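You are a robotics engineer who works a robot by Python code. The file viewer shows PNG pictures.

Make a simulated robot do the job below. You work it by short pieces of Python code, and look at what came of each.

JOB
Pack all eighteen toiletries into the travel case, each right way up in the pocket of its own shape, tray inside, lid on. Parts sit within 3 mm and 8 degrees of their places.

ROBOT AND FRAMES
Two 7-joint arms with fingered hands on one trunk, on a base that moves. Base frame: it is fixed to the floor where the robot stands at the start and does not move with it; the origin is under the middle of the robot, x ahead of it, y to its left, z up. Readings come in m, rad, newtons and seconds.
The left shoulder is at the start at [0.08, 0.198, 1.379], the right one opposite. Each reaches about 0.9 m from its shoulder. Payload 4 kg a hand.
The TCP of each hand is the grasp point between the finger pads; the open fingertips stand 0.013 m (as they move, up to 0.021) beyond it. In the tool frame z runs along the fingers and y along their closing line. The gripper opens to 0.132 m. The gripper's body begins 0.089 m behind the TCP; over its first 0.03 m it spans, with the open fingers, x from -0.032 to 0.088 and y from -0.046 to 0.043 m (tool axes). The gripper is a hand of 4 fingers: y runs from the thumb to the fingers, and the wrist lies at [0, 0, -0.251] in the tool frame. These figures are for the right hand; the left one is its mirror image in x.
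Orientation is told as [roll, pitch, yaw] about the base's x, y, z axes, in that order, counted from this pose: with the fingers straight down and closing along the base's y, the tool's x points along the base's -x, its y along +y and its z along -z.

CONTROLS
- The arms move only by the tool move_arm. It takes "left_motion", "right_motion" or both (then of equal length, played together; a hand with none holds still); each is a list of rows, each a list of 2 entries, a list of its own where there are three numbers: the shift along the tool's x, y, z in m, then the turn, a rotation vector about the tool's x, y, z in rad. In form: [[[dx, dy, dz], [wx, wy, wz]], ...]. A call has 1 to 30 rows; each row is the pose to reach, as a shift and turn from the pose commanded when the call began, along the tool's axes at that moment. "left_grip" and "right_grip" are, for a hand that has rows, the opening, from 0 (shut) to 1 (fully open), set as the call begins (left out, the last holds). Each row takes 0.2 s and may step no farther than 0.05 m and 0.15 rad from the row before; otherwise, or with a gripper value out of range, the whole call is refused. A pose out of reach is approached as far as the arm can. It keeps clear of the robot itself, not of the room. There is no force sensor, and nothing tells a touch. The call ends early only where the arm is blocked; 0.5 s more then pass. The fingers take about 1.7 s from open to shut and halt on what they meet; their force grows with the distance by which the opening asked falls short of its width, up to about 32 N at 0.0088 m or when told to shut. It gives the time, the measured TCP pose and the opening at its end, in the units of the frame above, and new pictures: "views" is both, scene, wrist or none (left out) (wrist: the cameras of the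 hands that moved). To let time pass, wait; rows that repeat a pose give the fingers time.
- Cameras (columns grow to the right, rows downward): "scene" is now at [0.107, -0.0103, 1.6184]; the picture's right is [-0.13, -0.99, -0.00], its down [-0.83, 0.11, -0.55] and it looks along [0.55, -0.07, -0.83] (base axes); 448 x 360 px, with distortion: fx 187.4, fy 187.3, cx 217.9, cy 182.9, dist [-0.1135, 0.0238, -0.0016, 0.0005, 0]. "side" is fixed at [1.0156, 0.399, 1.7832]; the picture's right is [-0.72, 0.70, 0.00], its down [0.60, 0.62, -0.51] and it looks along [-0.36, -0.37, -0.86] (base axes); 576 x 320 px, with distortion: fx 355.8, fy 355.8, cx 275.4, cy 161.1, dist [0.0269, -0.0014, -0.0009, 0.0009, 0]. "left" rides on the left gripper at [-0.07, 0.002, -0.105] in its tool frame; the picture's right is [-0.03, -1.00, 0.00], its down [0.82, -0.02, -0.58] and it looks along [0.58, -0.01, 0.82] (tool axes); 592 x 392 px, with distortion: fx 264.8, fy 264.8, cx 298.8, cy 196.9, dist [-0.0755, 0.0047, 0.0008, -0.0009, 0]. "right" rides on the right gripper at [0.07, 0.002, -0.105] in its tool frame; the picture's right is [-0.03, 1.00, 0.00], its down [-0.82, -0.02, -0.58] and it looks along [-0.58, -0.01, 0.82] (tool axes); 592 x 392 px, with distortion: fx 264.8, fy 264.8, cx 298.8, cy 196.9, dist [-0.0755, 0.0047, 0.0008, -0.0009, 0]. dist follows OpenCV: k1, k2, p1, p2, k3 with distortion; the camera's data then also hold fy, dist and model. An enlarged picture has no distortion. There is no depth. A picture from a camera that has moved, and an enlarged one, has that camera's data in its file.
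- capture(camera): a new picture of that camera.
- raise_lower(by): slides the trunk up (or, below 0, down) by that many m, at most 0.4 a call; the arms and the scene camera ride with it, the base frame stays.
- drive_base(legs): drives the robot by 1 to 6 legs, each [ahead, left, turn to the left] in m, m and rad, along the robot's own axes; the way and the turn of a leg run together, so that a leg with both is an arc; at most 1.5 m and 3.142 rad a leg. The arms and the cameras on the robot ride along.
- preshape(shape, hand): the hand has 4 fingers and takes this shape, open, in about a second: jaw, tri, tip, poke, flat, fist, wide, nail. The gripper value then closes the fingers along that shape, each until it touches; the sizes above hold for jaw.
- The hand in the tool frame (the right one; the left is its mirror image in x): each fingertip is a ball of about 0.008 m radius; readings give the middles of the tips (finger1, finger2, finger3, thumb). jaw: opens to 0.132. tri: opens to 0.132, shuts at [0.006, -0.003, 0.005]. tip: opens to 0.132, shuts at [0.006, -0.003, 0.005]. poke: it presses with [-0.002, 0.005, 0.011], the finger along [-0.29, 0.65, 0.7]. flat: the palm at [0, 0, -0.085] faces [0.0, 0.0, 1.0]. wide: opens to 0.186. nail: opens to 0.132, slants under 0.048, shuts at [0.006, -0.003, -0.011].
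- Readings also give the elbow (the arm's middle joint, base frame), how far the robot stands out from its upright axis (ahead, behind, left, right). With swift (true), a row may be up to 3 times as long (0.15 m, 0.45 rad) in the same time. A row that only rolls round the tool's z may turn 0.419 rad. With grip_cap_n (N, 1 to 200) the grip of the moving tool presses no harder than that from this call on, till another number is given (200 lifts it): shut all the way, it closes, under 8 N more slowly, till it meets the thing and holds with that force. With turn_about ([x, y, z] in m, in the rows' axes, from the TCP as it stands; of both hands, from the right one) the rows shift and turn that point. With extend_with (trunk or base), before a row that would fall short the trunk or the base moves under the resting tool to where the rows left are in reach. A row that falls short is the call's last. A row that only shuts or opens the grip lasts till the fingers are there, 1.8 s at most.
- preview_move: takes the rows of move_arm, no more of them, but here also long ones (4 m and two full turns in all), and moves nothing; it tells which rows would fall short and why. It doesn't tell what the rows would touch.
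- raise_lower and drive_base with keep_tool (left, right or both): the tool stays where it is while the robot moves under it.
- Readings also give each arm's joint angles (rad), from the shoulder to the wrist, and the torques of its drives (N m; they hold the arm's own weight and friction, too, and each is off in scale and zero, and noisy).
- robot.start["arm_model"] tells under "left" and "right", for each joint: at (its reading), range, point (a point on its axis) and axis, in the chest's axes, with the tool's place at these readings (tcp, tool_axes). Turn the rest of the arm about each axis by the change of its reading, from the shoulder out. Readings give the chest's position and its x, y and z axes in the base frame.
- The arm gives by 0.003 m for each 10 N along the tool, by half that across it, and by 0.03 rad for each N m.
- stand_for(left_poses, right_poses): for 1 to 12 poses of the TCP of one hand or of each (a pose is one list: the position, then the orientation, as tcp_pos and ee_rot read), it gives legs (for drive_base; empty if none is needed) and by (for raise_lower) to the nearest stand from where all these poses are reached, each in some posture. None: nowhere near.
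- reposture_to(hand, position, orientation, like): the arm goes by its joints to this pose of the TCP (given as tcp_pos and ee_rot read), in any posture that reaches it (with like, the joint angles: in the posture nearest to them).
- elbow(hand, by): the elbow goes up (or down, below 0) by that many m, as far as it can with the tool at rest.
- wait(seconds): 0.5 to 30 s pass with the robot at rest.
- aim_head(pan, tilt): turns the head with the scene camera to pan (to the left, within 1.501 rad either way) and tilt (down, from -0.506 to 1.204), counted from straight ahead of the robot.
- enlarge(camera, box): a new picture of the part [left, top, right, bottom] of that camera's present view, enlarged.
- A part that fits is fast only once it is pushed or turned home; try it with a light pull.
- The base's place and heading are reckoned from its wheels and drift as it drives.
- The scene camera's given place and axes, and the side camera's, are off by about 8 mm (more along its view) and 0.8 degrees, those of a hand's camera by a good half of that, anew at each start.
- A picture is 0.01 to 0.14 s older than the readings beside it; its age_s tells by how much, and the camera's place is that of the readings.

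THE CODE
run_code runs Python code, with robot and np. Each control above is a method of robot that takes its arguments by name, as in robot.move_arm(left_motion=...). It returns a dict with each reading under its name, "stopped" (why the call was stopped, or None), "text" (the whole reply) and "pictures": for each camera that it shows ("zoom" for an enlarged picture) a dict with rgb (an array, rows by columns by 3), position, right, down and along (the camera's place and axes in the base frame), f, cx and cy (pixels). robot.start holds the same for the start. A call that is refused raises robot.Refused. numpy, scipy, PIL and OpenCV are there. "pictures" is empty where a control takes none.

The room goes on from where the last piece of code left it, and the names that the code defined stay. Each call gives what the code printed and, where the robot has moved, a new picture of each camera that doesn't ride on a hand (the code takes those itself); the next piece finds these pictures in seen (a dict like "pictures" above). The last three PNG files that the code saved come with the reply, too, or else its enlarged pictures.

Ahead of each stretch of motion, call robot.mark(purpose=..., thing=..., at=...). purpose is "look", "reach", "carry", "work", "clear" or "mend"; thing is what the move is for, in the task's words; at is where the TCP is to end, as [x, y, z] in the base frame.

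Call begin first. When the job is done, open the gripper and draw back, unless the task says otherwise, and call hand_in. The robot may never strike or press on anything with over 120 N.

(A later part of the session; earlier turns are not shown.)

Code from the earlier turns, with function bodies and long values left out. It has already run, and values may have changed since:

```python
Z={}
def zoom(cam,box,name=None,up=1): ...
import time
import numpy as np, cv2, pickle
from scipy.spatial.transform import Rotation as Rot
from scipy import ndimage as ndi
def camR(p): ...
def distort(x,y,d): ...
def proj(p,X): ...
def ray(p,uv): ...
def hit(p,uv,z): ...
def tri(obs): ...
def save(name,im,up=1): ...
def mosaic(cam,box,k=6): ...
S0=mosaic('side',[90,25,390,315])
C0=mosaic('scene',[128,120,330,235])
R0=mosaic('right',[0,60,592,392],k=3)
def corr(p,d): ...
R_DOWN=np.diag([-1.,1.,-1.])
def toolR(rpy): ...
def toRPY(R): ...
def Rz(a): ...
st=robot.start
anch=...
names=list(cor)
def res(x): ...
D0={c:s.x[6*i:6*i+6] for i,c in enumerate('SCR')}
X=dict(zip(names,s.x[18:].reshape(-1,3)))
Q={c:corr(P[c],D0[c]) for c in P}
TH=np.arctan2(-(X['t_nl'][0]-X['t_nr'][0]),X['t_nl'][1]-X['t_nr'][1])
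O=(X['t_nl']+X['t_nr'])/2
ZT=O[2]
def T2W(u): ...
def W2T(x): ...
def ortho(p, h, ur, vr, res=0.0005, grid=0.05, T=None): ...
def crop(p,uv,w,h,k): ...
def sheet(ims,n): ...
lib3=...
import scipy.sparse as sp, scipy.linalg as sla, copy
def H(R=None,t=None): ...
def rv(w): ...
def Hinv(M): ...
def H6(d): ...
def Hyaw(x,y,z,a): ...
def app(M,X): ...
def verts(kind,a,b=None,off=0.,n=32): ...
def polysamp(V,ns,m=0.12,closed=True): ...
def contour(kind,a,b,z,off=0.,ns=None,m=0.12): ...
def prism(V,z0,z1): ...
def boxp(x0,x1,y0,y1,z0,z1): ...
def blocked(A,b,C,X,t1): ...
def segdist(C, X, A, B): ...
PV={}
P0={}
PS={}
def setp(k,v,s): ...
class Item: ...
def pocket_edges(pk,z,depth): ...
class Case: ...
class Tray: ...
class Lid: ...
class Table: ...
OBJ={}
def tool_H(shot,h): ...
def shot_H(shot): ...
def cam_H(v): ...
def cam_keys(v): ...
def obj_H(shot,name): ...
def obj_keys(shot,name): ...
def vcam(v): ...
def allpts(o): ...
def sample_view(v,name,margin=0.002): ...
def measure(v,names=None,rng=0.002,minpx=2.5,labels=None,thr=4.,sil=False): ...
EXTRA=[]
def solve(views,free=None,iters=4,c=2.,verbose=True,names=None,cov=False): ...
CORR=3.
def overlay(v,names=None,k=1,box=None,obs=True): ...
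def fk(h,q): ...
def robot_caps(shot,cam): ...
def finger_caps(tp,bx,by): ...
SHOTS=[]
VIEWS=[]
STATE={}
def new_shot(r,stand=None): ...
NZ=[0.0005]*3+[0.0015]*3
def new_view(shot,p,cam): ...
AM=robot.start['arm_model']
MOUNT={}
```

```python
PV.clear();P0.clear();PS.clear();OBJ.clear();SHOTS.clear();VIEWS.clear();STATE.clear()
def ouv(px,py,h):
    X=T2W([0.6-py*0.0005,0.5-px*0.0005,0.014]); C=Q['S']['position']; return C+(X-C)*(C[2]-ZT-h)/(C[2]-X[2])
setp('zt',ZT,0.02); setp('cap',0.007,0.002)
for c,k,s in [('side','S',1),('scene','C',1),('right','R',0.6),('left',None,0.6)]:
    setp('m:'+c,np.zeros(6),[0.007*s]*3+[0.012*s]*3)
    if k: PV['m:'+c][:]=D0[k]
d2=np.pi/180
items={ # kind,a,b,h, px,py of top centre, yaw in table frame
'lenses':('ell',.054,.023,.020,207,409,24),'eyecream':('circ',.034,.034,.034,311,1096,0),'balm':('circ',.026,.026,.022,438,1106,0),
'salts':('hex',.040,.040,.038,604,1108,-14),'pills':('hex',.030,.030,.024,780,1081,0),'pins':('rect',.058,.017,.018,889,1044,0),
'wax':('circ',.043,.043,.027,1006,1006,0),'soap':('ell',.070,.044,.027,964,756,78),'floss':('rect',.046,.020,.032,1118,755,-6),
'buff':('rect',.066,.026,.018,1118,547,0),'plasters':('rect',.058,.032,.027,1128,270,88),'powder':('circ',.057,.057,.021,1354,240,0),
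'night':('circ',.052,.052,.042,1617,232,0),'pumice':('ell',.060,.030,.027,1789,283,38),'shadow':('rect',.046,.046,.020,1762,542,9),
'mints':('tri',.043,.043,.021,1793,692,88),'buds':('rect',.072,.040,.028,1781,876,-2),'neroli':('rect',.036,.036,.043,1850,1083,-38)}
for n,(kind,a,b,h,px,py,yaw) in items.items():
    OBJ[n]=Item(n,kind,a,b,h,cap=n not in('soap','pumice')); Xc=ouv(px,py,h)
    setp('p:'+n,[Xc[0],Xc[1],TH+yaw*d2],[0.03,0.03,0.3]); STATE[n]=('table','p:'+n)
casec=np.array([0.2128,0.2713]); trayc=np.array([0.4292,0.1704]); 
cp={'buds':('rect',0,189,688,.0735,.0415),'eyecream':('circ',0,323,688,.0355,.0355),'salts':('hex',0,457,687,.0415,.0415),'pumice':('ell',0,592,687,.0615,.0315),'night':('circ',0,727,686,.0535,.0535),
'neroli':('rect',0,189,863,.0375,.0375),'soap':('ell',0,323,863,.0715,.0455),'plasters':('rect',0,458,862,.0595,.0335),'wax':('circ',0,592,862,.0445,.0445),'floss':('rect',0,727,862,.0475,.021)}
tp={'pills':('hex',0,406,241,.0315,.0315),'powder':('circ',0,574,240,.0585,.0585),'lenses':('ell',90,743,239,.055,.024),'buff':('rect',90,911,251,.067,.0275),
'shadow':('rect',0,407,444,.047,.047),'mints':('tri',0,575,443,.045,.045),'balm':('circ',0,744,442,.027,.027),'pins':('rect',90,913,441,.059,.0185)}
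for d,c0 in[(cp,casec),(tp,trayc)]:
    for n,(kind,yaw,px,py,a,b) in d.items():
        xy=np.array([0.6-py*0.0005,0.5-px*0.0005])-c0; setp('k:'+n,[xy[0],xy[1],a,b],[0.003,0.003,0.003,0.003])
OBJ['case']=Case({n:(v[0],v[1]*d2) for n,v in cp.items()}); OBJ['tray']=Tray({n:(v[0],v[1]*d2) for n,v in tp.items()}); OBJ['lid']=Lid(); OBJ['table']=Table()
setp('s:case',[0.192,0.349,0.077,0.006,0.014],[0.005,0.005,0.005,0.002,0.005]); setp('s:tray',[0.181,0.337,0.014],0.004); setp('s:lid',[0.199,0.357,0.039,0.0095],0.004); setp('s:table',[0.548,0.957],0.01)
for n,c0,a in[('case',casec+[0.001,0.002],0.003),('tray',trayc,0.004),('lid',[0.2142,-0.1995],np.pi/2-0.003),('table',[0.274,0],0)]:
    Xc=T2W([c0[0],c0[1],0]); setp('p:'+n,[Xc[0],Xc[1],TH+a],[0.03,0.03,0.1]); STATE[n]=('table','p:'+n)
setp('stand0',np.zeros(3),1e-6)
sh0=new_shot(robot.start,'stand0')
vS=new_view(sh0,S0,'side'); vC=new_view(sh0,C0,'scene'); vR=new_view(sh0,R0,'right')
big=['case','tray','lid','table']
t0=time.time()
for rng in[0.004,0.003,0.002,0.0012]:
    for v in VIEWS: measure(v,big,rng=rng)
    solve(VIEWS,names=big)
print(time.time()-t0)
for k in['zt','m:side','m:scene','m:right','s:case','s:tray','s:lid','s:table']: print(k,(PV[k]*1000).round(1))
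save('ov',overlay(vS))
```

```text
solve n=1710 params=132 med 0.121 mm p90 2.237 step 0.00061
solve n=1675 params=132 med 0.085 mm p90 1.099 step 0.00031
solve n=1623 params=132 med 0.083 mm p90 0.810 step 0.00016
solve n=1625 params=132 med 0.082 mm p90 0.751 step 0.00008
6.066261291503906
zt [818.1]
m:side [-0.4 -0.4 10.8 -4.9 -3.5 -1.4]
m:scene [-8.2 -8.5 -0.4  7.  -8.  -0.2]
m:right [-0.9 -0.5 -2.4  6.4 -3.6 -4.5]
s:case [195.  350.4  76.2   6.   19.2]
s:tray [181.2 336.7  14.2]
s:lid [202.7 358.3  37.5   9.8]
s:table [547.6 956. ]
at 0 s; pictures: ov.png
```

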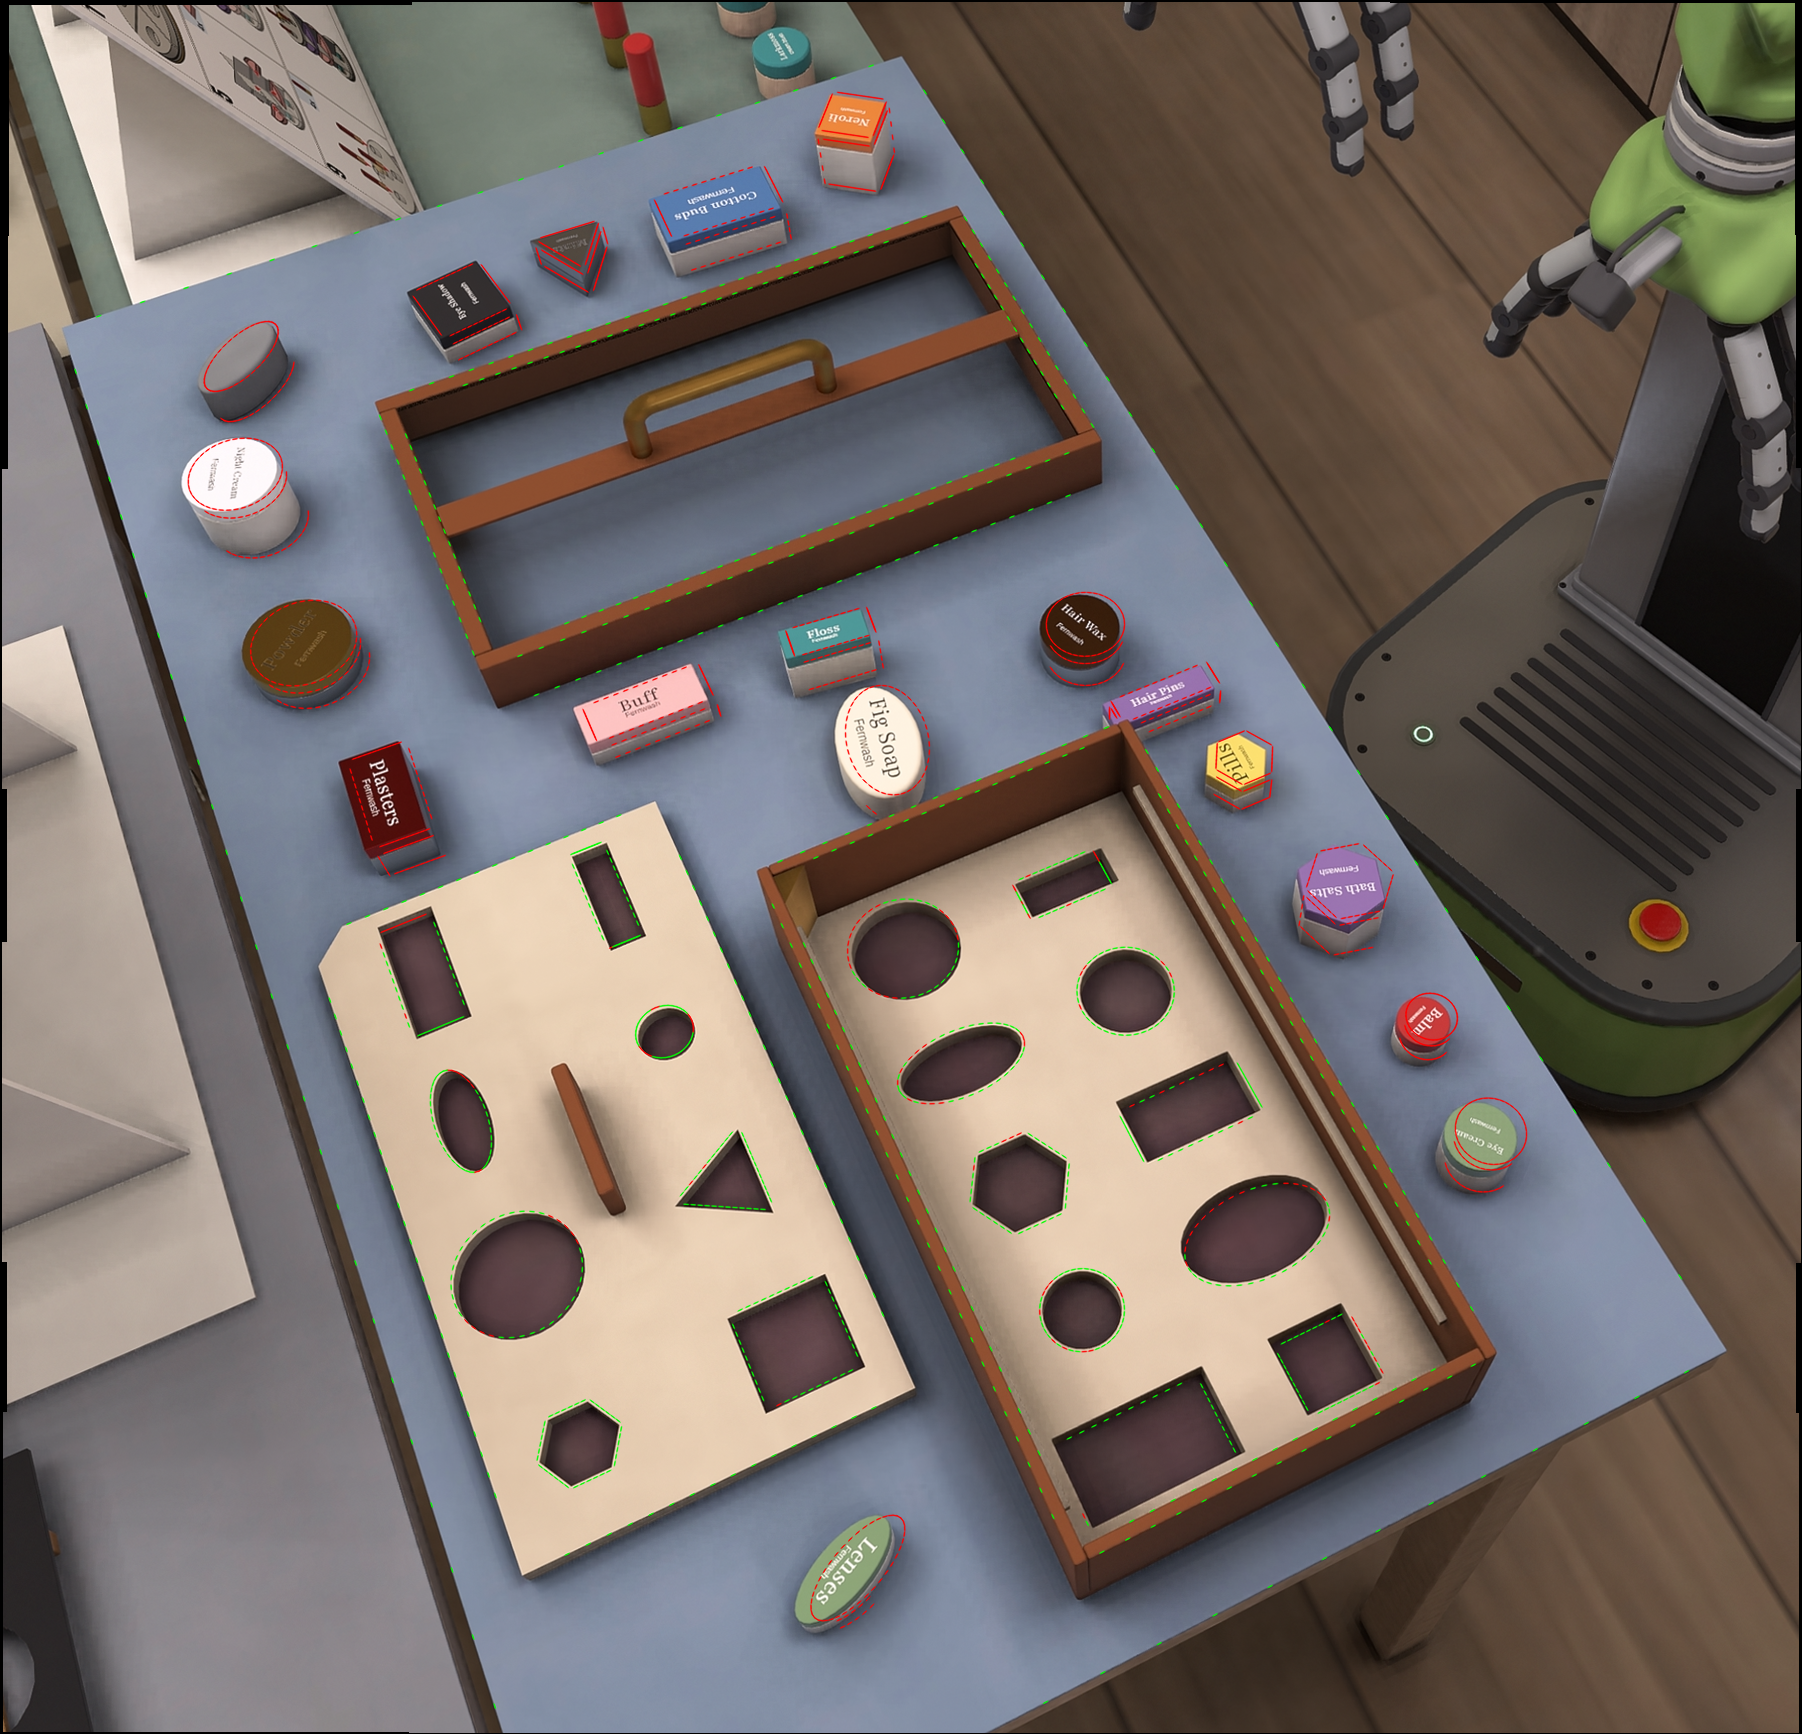

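```python
lib3=lib3.replace("isk[:,None]&(g.sum(2)<0)","isk[:,None]&(g.sum(2)>0)")
import re
def patch(src,name):
    m=re.search(r'^def %s\(.*?(?=^\S)'%name,src,re.S|re.M); exec(m.group(0),globals())
patch(lib3,'measure')
def anchor_fn(v,Xa,uv,s):
    def f():
        p=vcam(v); Xw=app(shot_H(v['shot']),Xa); return (proj(p,Xw)-uv)/(s*p['f']/np.linalg.norm(Xw-p['position']))
    return f
EXTRA.clear()
for c,Xa,uv in anch:
    v=dict(S=vS,C=vC,R=vR)[c]; EXTRA.append((cam_keys(v)+['stand0'],anchor_fn(v,Xa,np.array(uv),0.002)))
for k in PV:
    if k.startswith('k:'): PV[k][:]=P0[k]
for rng in[0.004,0.003,0.002,0.0012]:
    for v in VIEWS: measure(v,big,rng=rng)
    solve(VIEWS,names=big)
for n,(kind,a,b,h,px,py,yaw) in items.items():
    uv=proj(Q['S'],T2W([0.6-py*0.0005,0.5-px*0.0005,0.014])); Xc=hit(vcam(vS),uv,PV['zt'][0]+h); PV['p:'+n][:2]=Xc[:2]
PV['p:salts'][2]=TH+10*d2
its=list(items)
for rng,sil in[(0.003,True),(0.003,True),(0.002,True),(0.002,True),(0.0015,False),(0.001,False)]:
    for v in VIEWS: measure(v,its,rng=rng,sil=sil)
    solve(VIEWS,names=its,free=lambda k:k[:2] in('p:','s:','ca'))
for v in VIEWS: measure(v,rng=0.001)
solve(VIEWS)
for k in['zt','cap','m:side','m:scene','m:right','s:case','s:tray','s:lid','s:table']: print(k,(PV[k]*1000).round(1))
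for n in its: print(n,(PV['s:'+n]*1000).round(1),(PV['k:'+n]*1000).round(1))
def item_sheet(v,names,n=6,size=320,span=0.1):
    ims=[]
    for nm in names:
        p=vcam(v); Xc=app(obj_H(v['shot'],nm),[0,0,0.014]); uv=proj(p,Xc); w=span/2*p['f']/np.linalg.norm(Xc-p['position'])
        b=[int(uv[0]-w),int(uv[1]-w)]; b+=[b[0]+int(2*w),b[1]+int(2*w)]
        ims.append(cv2.resize(overlay(v,[nm],size/int(2*w),b),(size,size)))
    return sheet(ims,n)
save('ov',item_sheet(vS,its)); save('ov2',overlay(vC,k=1.5))
```

```text
solve n=1967 params=132 med 0.057 mm p90 0.205 step 0.00001
solve n=1934 params=132 med 0.053 mm p90 0.192 step 0.00015
solve n=1935 params=132 med 0.052 mm p90 0.191 step 0.00003
solve n=1934 params=132 med 0.053 mm p90 0.191 step 0.00003
solve n=1016 params=127 med 0.077 mm p90 0.604 step 0.00286
solve n=1038 params=127 med 0.071 mm p90 0.561 step 0.00031
solve n=1023 params=127 med 0.068 mm p90 0.449 step 0.00093
solve n=1021 params=127 med 0.067 mm p90 0.457 step 0.00116
solve n=1798 params=127 med 0.098 mm p90 0.541 step 0.00083
solve n=1902 params=127 med 0.098 mm p90 0.515 step 0.00032
solve n=3837 params=259 med 0.074 mm p90 0.314 step 0.00137
zt [822.9]
cap [9.4]
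m:side [ 5.5 -4.   6.7 -4.3 -4.6 -5.8]
m:scene [-8.1 -0.6 -4.  13.4 -8.7 -2.8]
m:right [-1.6 -1.8 -9.6  5.4  0.3 -7.8]
s:case [195.4 351.2  75.3   6.   19.3]
s:tray [181.7 337.3  12.6]
s:lid [203.  358.9  37.3   9.9]
s:table [548.3 956.8]
lenses [53.4 22.8 21.4  0.2] [ 50.9 -42.   55.1  24.4]
eyecream [33.3 34.  31.9  0.1] [43.7 66.8 35.6 35.5]
balm [26.  26.  25.3  0.3] [-50.9 -42.1  27.3  27. ]
salts [40.5 40.  36.8  0.9] [43.7  0.1 41.5 41.5]
pills [30.4 30.  23.7  0.4] [ 50.9 126.5  31.7  31.5]
pins [58.4 17.3 18.3  0.6] [ -50.8 -126.5   59.2   18.3]
wax [42.6 43.  27.2  0. ] [-43.6 -66.8  44.5  44.5]
soap [68.6 43.  26.2 -0.1] [-43.5  66.9  71.4  45.5]
floss [45.9 19.4 35.3  0.4] [ -43.5 -133.6   47.6   20.7]
buff [66.  25.8 21.2  0.1] [  44.8 -126.4   67.3   27.4]
plasters [58.1 32.7 27.5  0.6] [-43.5   0.1  59.6  33.7]
powder [57.9 57.  21.3  0.4] [50.9 42.2 59.1 58.5]
night [51.  52.  39.8 -0.3] [  43.7 -133.7   53.4   53.5]
pumice [59.6 29.9 27.3  0.4] [ 43.7 -66.8  61.4  31.6]
shadow [47.5 45.8 21.1  0.2] [-50.8 126.5  47.3  47.4]
mints [43.  43.  21.8  0.4] [-50.8  42.3  45.7  45. ]
buds [71.6 39.8 29.1  0.1] [ 43.7 133.7  73.6  41.6]
neroli [35.5 35.6 43.3  0. ] [-43.5 133.7  37.7  37.7]
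at 0 s; pictures: ov.png, ov2.png
```

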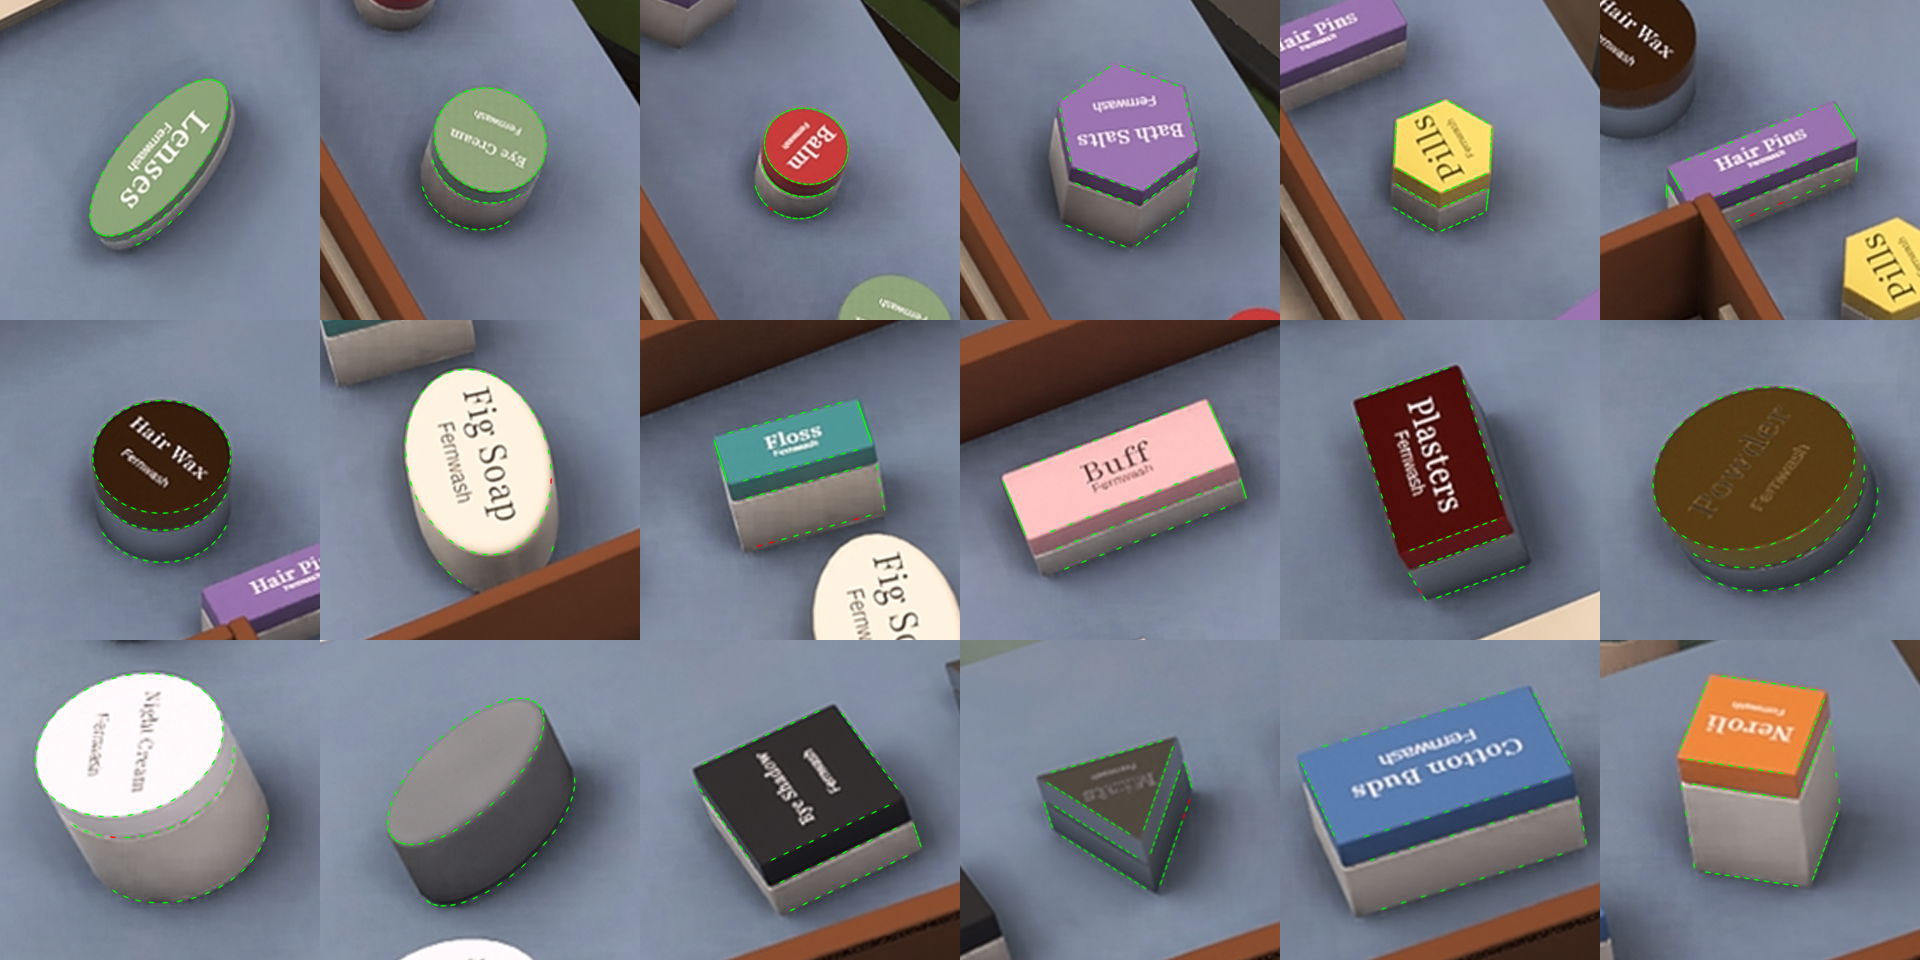

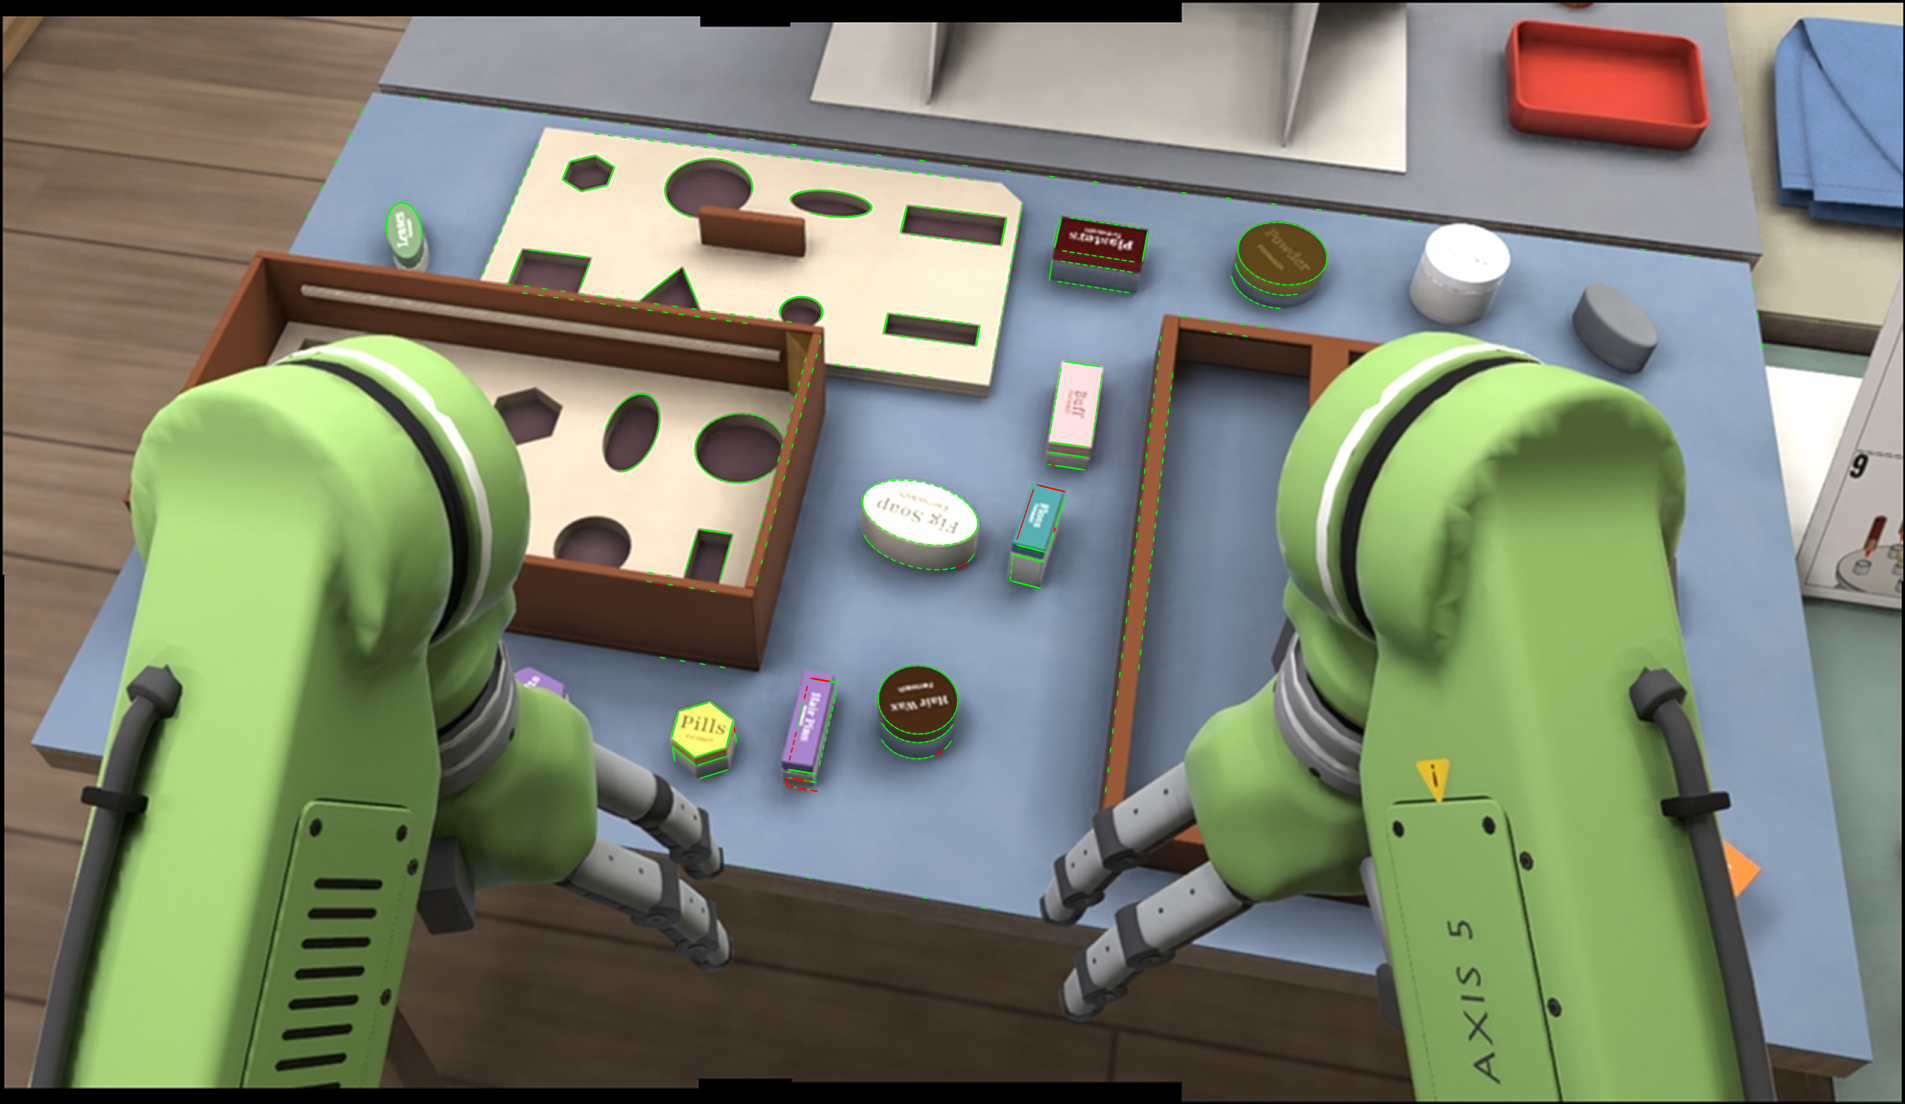

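```python
def reseed(n,h):
    kind,a,b,_,px,py,yaw=items[n]; PV['s:'+n][:]=[a,b,h,0.0005]
    uv=proj(Q['S'],T2W([0.6-py*0.0005,0.5-px*0.0005,0.014])); PV['p:'+n][:2]=hit(vcam(vS),uv,PV['zt'][0]+h)[:2]; PV['p:'+n][2]=TH+yaw*d2
reseed('pins',0.0215); reseed('floss',0.037)
for rng,sil in[(0.002,True),(0.002,True),(0.0015,False),(0.001,False)]:
    for v in VIEWS: measure(v,['pins','floss'],rng=rng,sil=sil)
    solve(VIEWS,names=['pins','floss'],free=lambda k:k[:2] in('p:','s:'))
for v in VIEWS: measure(v,rng=0.001)
solve(VIEWS)
for n in['pins','floss']: print(n,(PV['s:'+n]*1000).round(1))
ZT=PV['zt'][0]; O=app(obj_H(sh0,'table'),[-PV['s:table'][0]/2,0,0]); TH=PV['p:table'][2]; print(O,np.degrees(TH))
cS,cC,cR=vcam(vS),vcam(vC),vcam(vR)
def loc(n,X,shot=None): return app(Hinv(obj_H(shot or SHOTS[-1],n)),X)
def vert_h(p,uv,xy):
    d=ray(p,uv); t=np.dot(np.array(xy)-p['position'][:2],d[:2])/np.dot(d[:2],d[:2]); return p['position']+d*t
# floor depth from pocket floor edges
def prof(n,pk,side,cam):
    x,y,a,b=PV['k:'+pk]; M=obj_H(sh0,n); top=PV['s:case'][4] if n=='case' else PV['s:tray'][2]
    zs=np.arange(top+0.002,-0.002,-0.0005); out=[]
    for z in zs:
        Pp=np.array([[x+t,y-side/2,z] for t in np.linspace(-0.006,0.006,13)]); uv=proj(cam,app(M,Pp)).astype(np.float32)
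        out.append(cv2.remap(cam['rgb'],uv[None,:,0],uv[None,:,1],cv2.INTER_CUBIC)[0].mean(0))
    return [(round(z*1000,1),int(o[0]-o[1]),int(o[1])) for z,o in zip(zs,out)]
print(prof('case','floss',PV['k:floss'][3],cS)); print(prof('tray','buff',PV['k:buff'][2],cS))
save('c1',sheet([crop(S0,(588,1140),640,640,3),crop(C0,(502,155),640,640,6),crop(R0,(1268,970),640,640,5),crop(S0,(730,400),640,640,2.5),crop(R0,(810,730),640,640,2.5),crop(C0,(510,235),640,640,6)],3))
```

```text
solve n=173 params=14 med 0.149 mm p90 0.914 step 0.00016
solve n=178 params=14 med 0.144 mm p90 0.823 step 0.00018
solve n=302 params=14 med 0.232 mm p90 0.867 step 0.00008
solve n=309 params=14 med 0.203 mm p90 0.622 step 0.00019
solve n=3854 params=259 med 0.073 mm p90 0.286 step 0.00103
pins [59.2 17.8 23.1  0.7]
floss [46.  19.  37.4  0.4]
[ 0.46441333 -0.06887376  0.82290182] -17.928200954307744
[(np.float64(21.4), 23, 171), (np.float64(20.9), 22, 173), (np.float64(20.4), 21, 165), (np.float64(19.9), 20, 143), (np.float64(19.4), 18, 112), (np.float64(18.9), 17, 83), (np.float64(18.4), 15, 64), (np.float64(17.9), 14, 58), (np.float64(17.4), 13, 59), (np.float64(16.9), 13, 62), (np.float64(16.4), 12, 63), (np.float64(15.9), 12, 61), (np.float64(15.4), 12, 59), (np.float64(14.9), 11, 57), (np.float64(14.4), 11, 56), (np.float64(13.9), 11, 54), (np.float64(13.4), 11, 53), (np.float64(12.9), 10, 52), (np.float64(12.4), 10, 51), (np.float64(11.9), 10, 50), (np.float64(11.4), 10, 49), (np.float64(10.9), 9, 48), (np.float64(10.4), 10, 48), (np.float64(9.9), 10, 48), (np.float64(9.4), 10, 48), (np.float64(8.9), 11, 45), (np.float64(8.4), 12, 41), (np.float64(7.9), 12, 36), (np.float64(7.4), 13, 32), (np.float64(6.9), 13, 31), (np.float64(6.4), 13, 31), (np.float64(5.9), 13, 32), (np.float64(5.4), 13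, 34), (np.float64(4.9), 13, 35), (np.float64(4.4), 13, 36), (np.float64(3.9), 14, 37), (np.float64(3.4), 14, 38), (np.float64(2.9), 15, 39), (np.float64(2.4), 15, 41), (np.float64(1.9), 16, 42), (np.float64(1.4), 16, 43), (np.float64(0.9), 16, 44), (np.float64(0.4), 17, 45), (np.float64(-0.1), 17, 45), (np.float64(-0.6), 18, 46), (np.float64(-1.1), 18, 46), (np.float64(-1.6), 18, 46)]
[(np.float64(14.7), 24, 205), (np.float64(14.2), 23, 211), (np.float64(13.7), 22, 206), (np.float64(13.2), 20, 175), (np.float64(12.7), 19, 126), (np.float64(12.2), 17, 82), (np.float64(11.7), 15, 66), (np.float64(11.2), 14, 71), (np.float64(10.7), 14, 79), (np.float64(10.2), 14, 80), (np.float64(9.7), 13, 78), (np.float64(9.2), 13, 76), (np.float64(8.7), 12, 74), (np.float64(8.2), 12, 72), (np.float64(7.7), 12, 70), (np.float64(7.2), 11, 68), (np.float64(6.7), 11, 66), (np.float64(6.2), 11, 66), (np.float64(5.7), 10, 67), (np.float64(5.2), 10, 66), (np.float64(4.7), 11, 61), (np.float64(4.2), 11, 51), (np.float64(3.7), 12, 41), (np.float64(3.2), 13, 35), (np.float64(2.7), 14, 35), (np.float64(2.2), 15, 37), (np.float64(1.7), 15, 39), (np.float64(1.2), 16, 40), (np.float64(0.7), 16, 41), (np.float64(0.2), 16, 42), (np.float64(-0.3), 16, 43), (np.float64(-0.8), 17, 45), (np.float64(-1.3), 17, 46), (np.float64(-1.8), 17, 47)]
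at 0 s; pictures: c1.png
```

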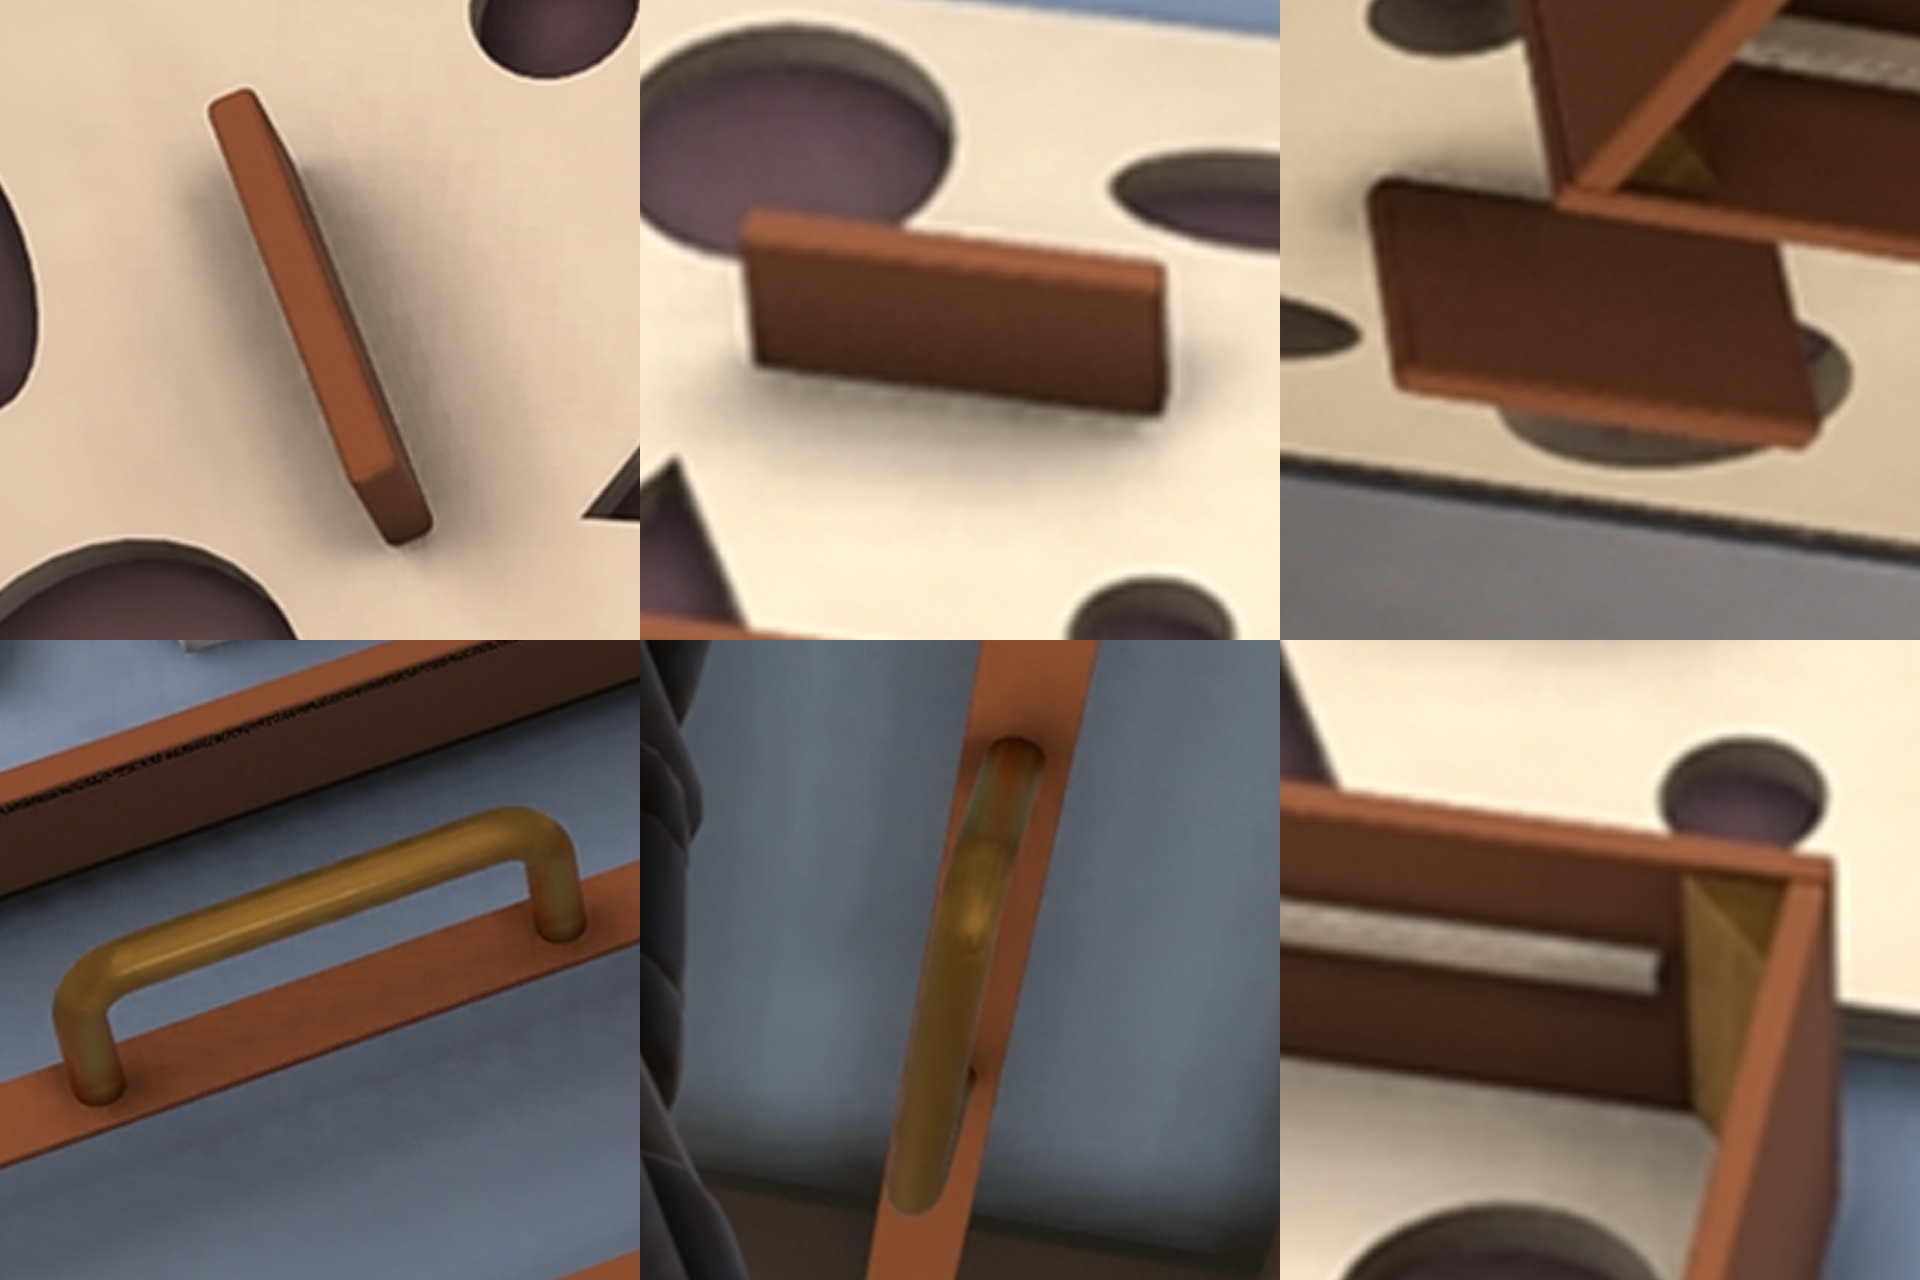

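```python
def uncrop(c,uv,k,w=640,h=640): return np.array(c)+(np.array(uv)-[w/2,h/2])/k
# tray handle top: ends
A=tri([(cS,uncrop((588,1140),(229,98),3)),(cC,uncrop((502,155),(1163-640,277),6))])[0]; B=tri([(cS,uncrop((588,1140),(376,474),3)),(cC,uncrop((502,155),(745-640,228),6))])[0]
print('tray handle',loc('tray',A).round(4),loc('tray',B).round(4))
for uv in[(208,106),(250,90)]: print(loc('tray',hit(cS,uncrop((588,1140),uv,3),A[2])).round(4))
Ml=obj_H(sh0,'lid')
def onplane(p,uv,M,ax=0,val=0):
    C=app(Hinv(M),p['position']); d=ray(p,uv)@M[:3,:3]; return C+d*(val-C[ax])/d[ax]
for uv in[(300,865),(317,915),(98,1082),(560,918)]: print('lid handle',onplane(cS,uncrop((730,400),(uv[0],uv[1]-640),2.5),Ml).round(4))
print('rail',loc('case',tri([(cS,uncrop((800,900),(315,830-480),4,640,480)),(cC,uncrop((510,235),(1660-1280,960-640),6))])[0]).round(4))
Mc_=obj_H(sh0,'case')
for uv in[(1660-1280,948-640),(1660-1280,992-640),(1685-1280,880-640),(1690-1280,1110-640)]: print('rail/key on wall',onplane(cC,uncrop((510,235),uv,6),Mc_,0,0.0917).round(4))
for uv in [(1132,788),(1139,785),(1440,1325),(1447,1320)]: print('near rail top at .058',loc('case',hit(cS,uv,ZT+0.058)).round(4))
# legs on the floor
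print('leg NL',W2T(hit(cS,(1385,1655),0)).round(3),W2T(hit(cS,(1420,1635),0)).round(3),W2T(hit(cS,(1360,1620),0)).round(3))
print('leg via R',W2T(hit(cR,(1430,235),0)).round(3),W2T(hit(cR,(830,70),0)).round(3))
pl=Z['h0_left']
e,_=tri([(cS,(1659,922)),(pl,(582/2,234/2))]); print('estop',e.round(3))
for uv in[(571,345),(722,347),(660,165),(528,260),(782,245),(590,165),(720,170)]: print(uv,hit(pl,np.array(uv)/2,e[2]-0.02).round(3))
print('col',hit(cS,(1565,590),e[2]-0.01).round(3))
save('side_full',cv2.resize(robot.start['pictures']['side']['rgb'],None,fx=3,fy=3,interpolation=cv2.INTER_CUBIC))
```

```text
tray handle [ 0.0003 -0.0344  0.041 ] [-0.0001  0.0342  0.0408]
[ 0.0034 -0.0342  0.041 ]
[-0.0033 -0.0339  0.041 ]
lid handle [-0.      0.0001  0.0848]
lid handle [0.     0.0013 0.0684]
lid handle [ 0.     -0.0548  0.0411]
lid handle [0.     0.0551 0.0415]
rail [ 0.0896 -0.1495  0.0553]
rail/key on wall [ 0.0917 -0.1498  0.0564]
rail/key on wall [ 0.0917 -0.1494  0.0467]
rail/key on wall [ 0.0917 -0.1541  0.0718]
rail/key on wall [ 0.0917 -0.1531  0.021 ]
near rail top at .058 [-0.0866 -0.1476  0.058 ]
near rail top at .058 [-0.0905 -0.1476  0.058 ]
near rail top at .058 [-0.0866  0.1512  0.058 ]
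near rail top at .058 [-0.0904  0.1507  0.058 ]
leg NL [ 0.059  0.449 -0.823] [ 0.026  0.448 -0.823] [ 0.063  0.418 -0.823]
leg via R [ 0.029  0.432 -0.823] [ 0.067 -0.42  -0.823]
estop [0.148 0.121 0.26 ]
(571, 345) [-0.076  0.135  0.24 ]
(722, 347) [-0.072 -0.162  0.24 ]
(660, 165) [ 0.264 -0.009  0.24 ]
(528, 260) [0.097 0.211 0.24 ]
(782, 245) [ 0.138 -0.237  0.24 ]
(590, 165) [0.261 0.104 0.24 ]
(720, 170) [ 0.26  -0.108  0.24 ]
col [-0.064 -0.143  0.25 ]
at 0 s; pictures: side_full.png
```

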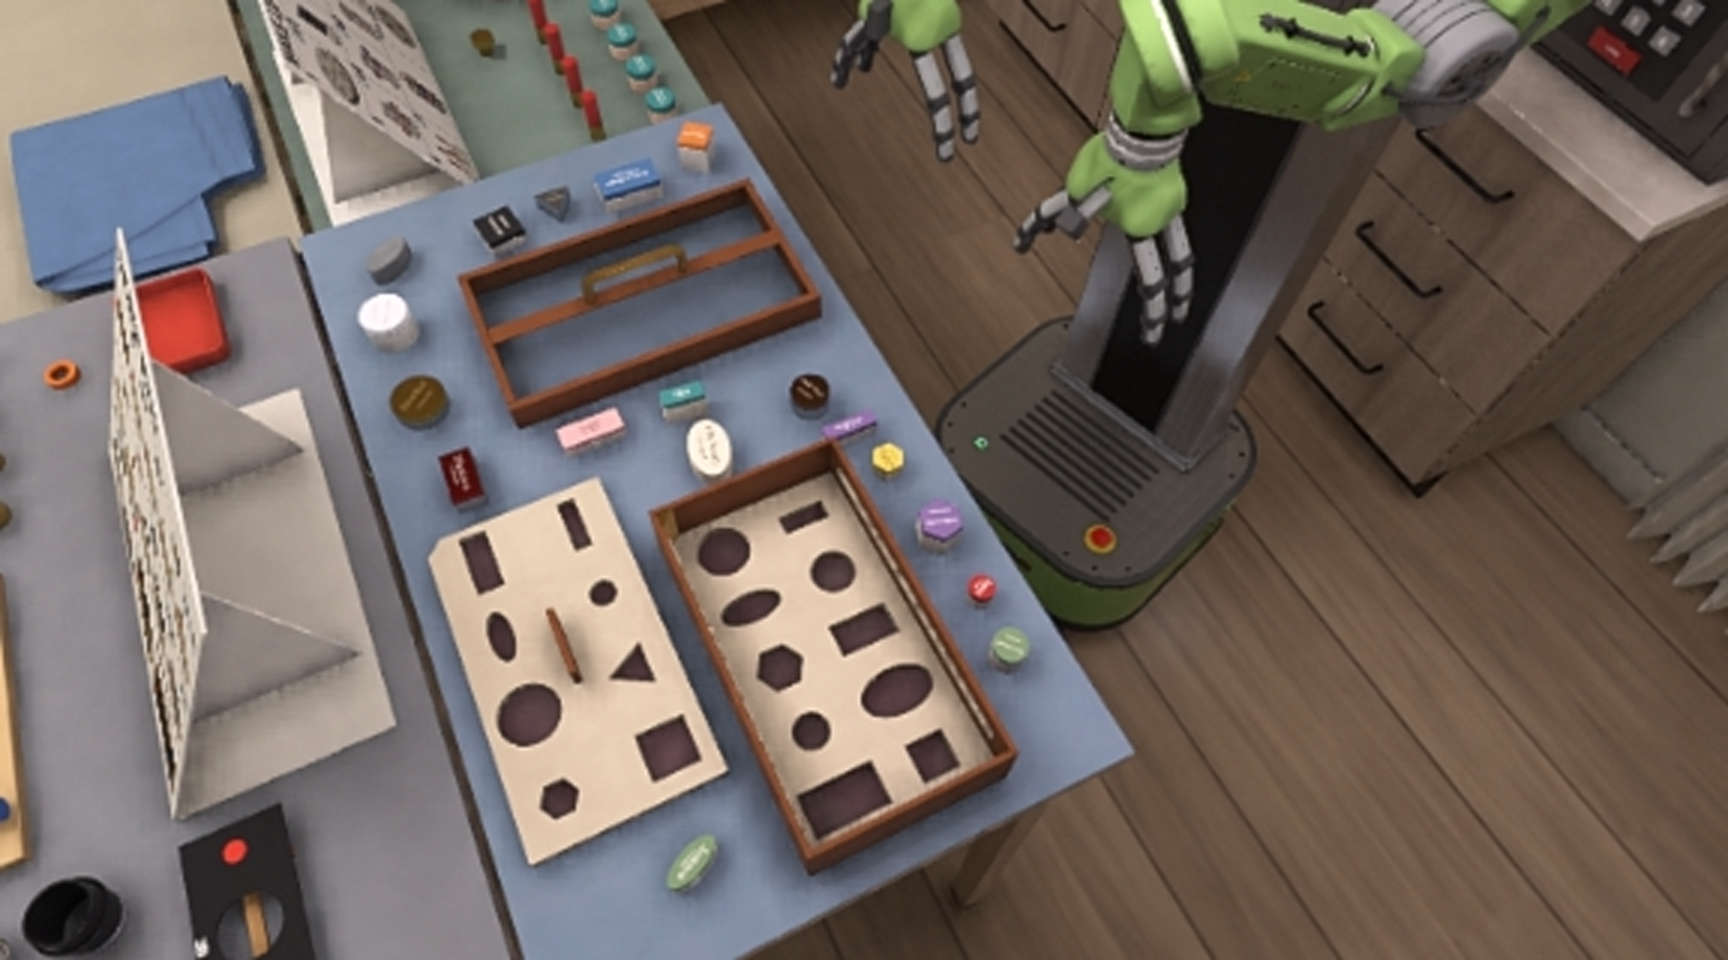

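```python
lib4=r'''
def ik(h,Tc,q0,iters=60,w0=0.02):
    q=np.array(q0,float); lim=np.array(AM[h]['range']); mid=lim.mean(1); half=(lim[:,1]-lim[:,0])/2
    for it in range(iters):
        T,pts,ax=fk(h,q); e=np.r_[Tc[:3,3]-T[:3,3],0.3*Rot.from_matrix(Tc[:3,:3]@T[:3,:3].T).as_rotvec()]
        J=np.vstack([np.cross(ax,T[:3,3]-pts).T,0.3*ax.T]); Ji=J.T@np.linalg.inv(J@J.T+1e-4*np.eye(6))
        z=(q-mid)/half; g=-z**3*0.2 if it<iters-8 else 0*z
        dq=Ji@e+(np.eye(7)-Ji@J)@g; dq*=min(1,0.3/max(np.abs(dq).max(),1e-9)); q=np.clip(q+dq,lim[:,0],lim[:,1])
    return q,np.linalg.norm(e),pts
'''
open('lib.py','a').write(lib4); exec(lib4)
def pocket_H(n,shot=None):
    shot=shot or SHOTS[-1]; o='case' if n in OBJ['case'].pk else 'tray'
    x,y=PV['k:'+n][:2]; zf=PV['s:case'][4]-0.011 if o=='case' else PV['s:tray'][2]-0.0085
    return obj_H(shot,o)@Hyaw(x,y,zf,OBJ[o].pk[n][1])
for n in its: print(n,W2T(obj_H(sh0,n)[:3,3])[:2].round(4),round(np.degrees(PV['p:'+n][2]-TH),1),'->',W2T(pocket_H(n)[:3,3]).round(4))
for n in big: print(n,W2T(obj_H(sh0,n)[:3,3]).round(4),round(np.degrees(PV['p:'+n][2]-TH),2))
# radial reach table
for dz in[0.12,0.16,0.2,0.24,0.28]:
    row=[]
    for rr in[0.10,0.13,0.16,0.2,0.25,0.3,0.4,0.5,0.58,0.6,0.62]:
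        q,e,pts=ik('right',H(R_DOWN,[0.0788+rr,-0.1973,-dz-0.251]),AM['right']['at'])
        row.append('%.2f:%s(%.2f,%.2f)'%(rr,'ok' if e<0.001 else 'NO',pts[3][0]-0.0788,pts[3][2]))
    print(dz,' '.join(row))
# card on the right table
for a,b in[((415,212),None)]: print('card foot',W2T(hit(cS,a,ZT)).round(3))
print('card foot R',W2T(tri([(cS,(415,212)),(cC,(1200,392))])[0]).round(3))
```

```text
lenses [0.3959 0.3968] 25.0 -> [0.4806 0.1273 0.0042]
eyecream [0.0582 0.3494] -0.1 -> [0.2573 0.3395 0.0084]
balm [0.0501 0.2849] -0.0 -> [0.3789 0.1268 0.0042]
salts [0.0537 0.2076] 11.8 -> [0.2574 0.2728 0.0084]
pills [0.0629 0.115 ] 0.0 -> [0.4799 0.2957 0.0042]
pins [0.0813 0.0612] -0.1 -> [0.3793 0.0424 0.0042]
wax [0.1    0.0056] -0.0 -> [0.1703 0.2058 0.0084]
soap [0.2244 0.025 ] 79.6 -> [0.1701 0.3395 0.0084]
floss [ 0.2261 -0.0424] -7.4 -> [0.1704 0.1391 0.0084]
buff [ 0.3268 -0.0544] -0.4 -> [0.4749 0.0429 0.0042]
plasters [ 0.4637 -0.0548] 87.9 -> [0.1702 0.2727 0.0084]
powder [ 0.479  -0.1714] -0.5 -> [0.4802 0.2115 0.0042]
night [ 0.4809 -0.2844] -0.1 -> [0.2576 0.1391 0.0084]
pumice [ 0.4571 -0.3806] 38.1 -> [0.2575 0.206  0.0084]
shadow [ 0.3286 -0.3743] 8.8 -> [0.3782 0.2953 0.0042]
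mints [ 0.2545 -0.3878] 86.7 -> [0.3786 0.2112 0.0042]
buds [ 0.1649 -0.374 ] -2.3 -> [0.2572 0.4064 0.0084]
neroli [ 0.0675 -0.3917] -37.8 -> [0.1701 0.4063 0.0084]
case [0.2137 0.2727 0.    ] 0.07
tray [0.4296 0.1691 0.    ] 0.24
lid [ 0.2159 -0.1997  0.    ] 89.69
table [ 0.2741 -0.      0.    ] 0.0
0.12 0.10:NO(-0.18,-0.24) 0.13:NO(-0.14,-0.24) 0.16:NO(-0.12,-0.24) 0.20:ok(-0.09,-0.23) 0.25:ok(-0.04,-0.23) 0.30:ok(0.01,-0.22) 0.40:ok(0.11,-0.21) 0.50:ok(0.20,-0.19) 0.58:ok(0.28,-0.17) 0.60:ok(0.29,-0.15) 0.62:ok(0.31,-0.12)
0.16 0.10:ok(-0.20,-0.24) 0.13:ok(-0.16,-0.25) 0.16:ok(-0.13,-0.25) 0.20:ok(-0.09,-0.26) 0.25:ok(-0.04,-0.26) 0.30:ok(0.01,-0.25) 0.40:ok(0.10,-0.23) 0.50:ok(0.20,-0.21) 0.58:ok(0.27,-0.18) 0.60:ok(0.29,-0.16) 0.62:ok(0.31,-0.12)
0.2 0.10:ok(-0.20,-0.25) 0.13:ok(-0.17,-0.27) 0.16:ok(-0.14,-0.28) 0.20:ok(-0.10,-0.28) 0.25:ok(-0.05,-0.28) 0.30:ok(0.00,-0.28) 0.40:ok(0.10,-0.25) 0.50:ok(0.19,-0.23) 0.58:ok(0.27,-0.19) 0.60:ok(0.29,-0.16) 0.62:NO(0.33,-0.10)
0.24 0.10:ok(-0.21,-0.26) 0.13:ok(-0.18,-0.27) 0.16:ok(-0.14,-0.29) 0.20:ok(-0.10,-0.30) 0.25:ok(-0.05,-0.30) 0.30:ok(-0.00,-0.30) 0.40:ok(0.09,-0.27) 0.50:ok(0.19,-0.25) 0.58:ok(0.28,-0.19) 0.60:ok(0.31,-0.14) 0.62:NO(0.30,-0.16)
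0.28 0.10:ok(-0.21,-0.26) 0.13:ok(-0.18,-0.28) 0.16:ok(-0.15,-0.29) 0.20:ok(-0.11,-0.31) 0.25:ok(-0.05,-0.32) 0.30:ok(-0.00,-0.32) 0.40:ok(0.09,-0.30) 0.50:ok(0.19,-0.26) 0.58:ok(0.29,-0.17) 0.60:NO(0.30,-0.16) 0.62:NO(0.30,-0.17)
card foot [ 0.329 -0.479  0.   ]
card foot R [ 0.323 -0.509 -0.039]
at 0 s; pictures: none, as the robot has not moved
```

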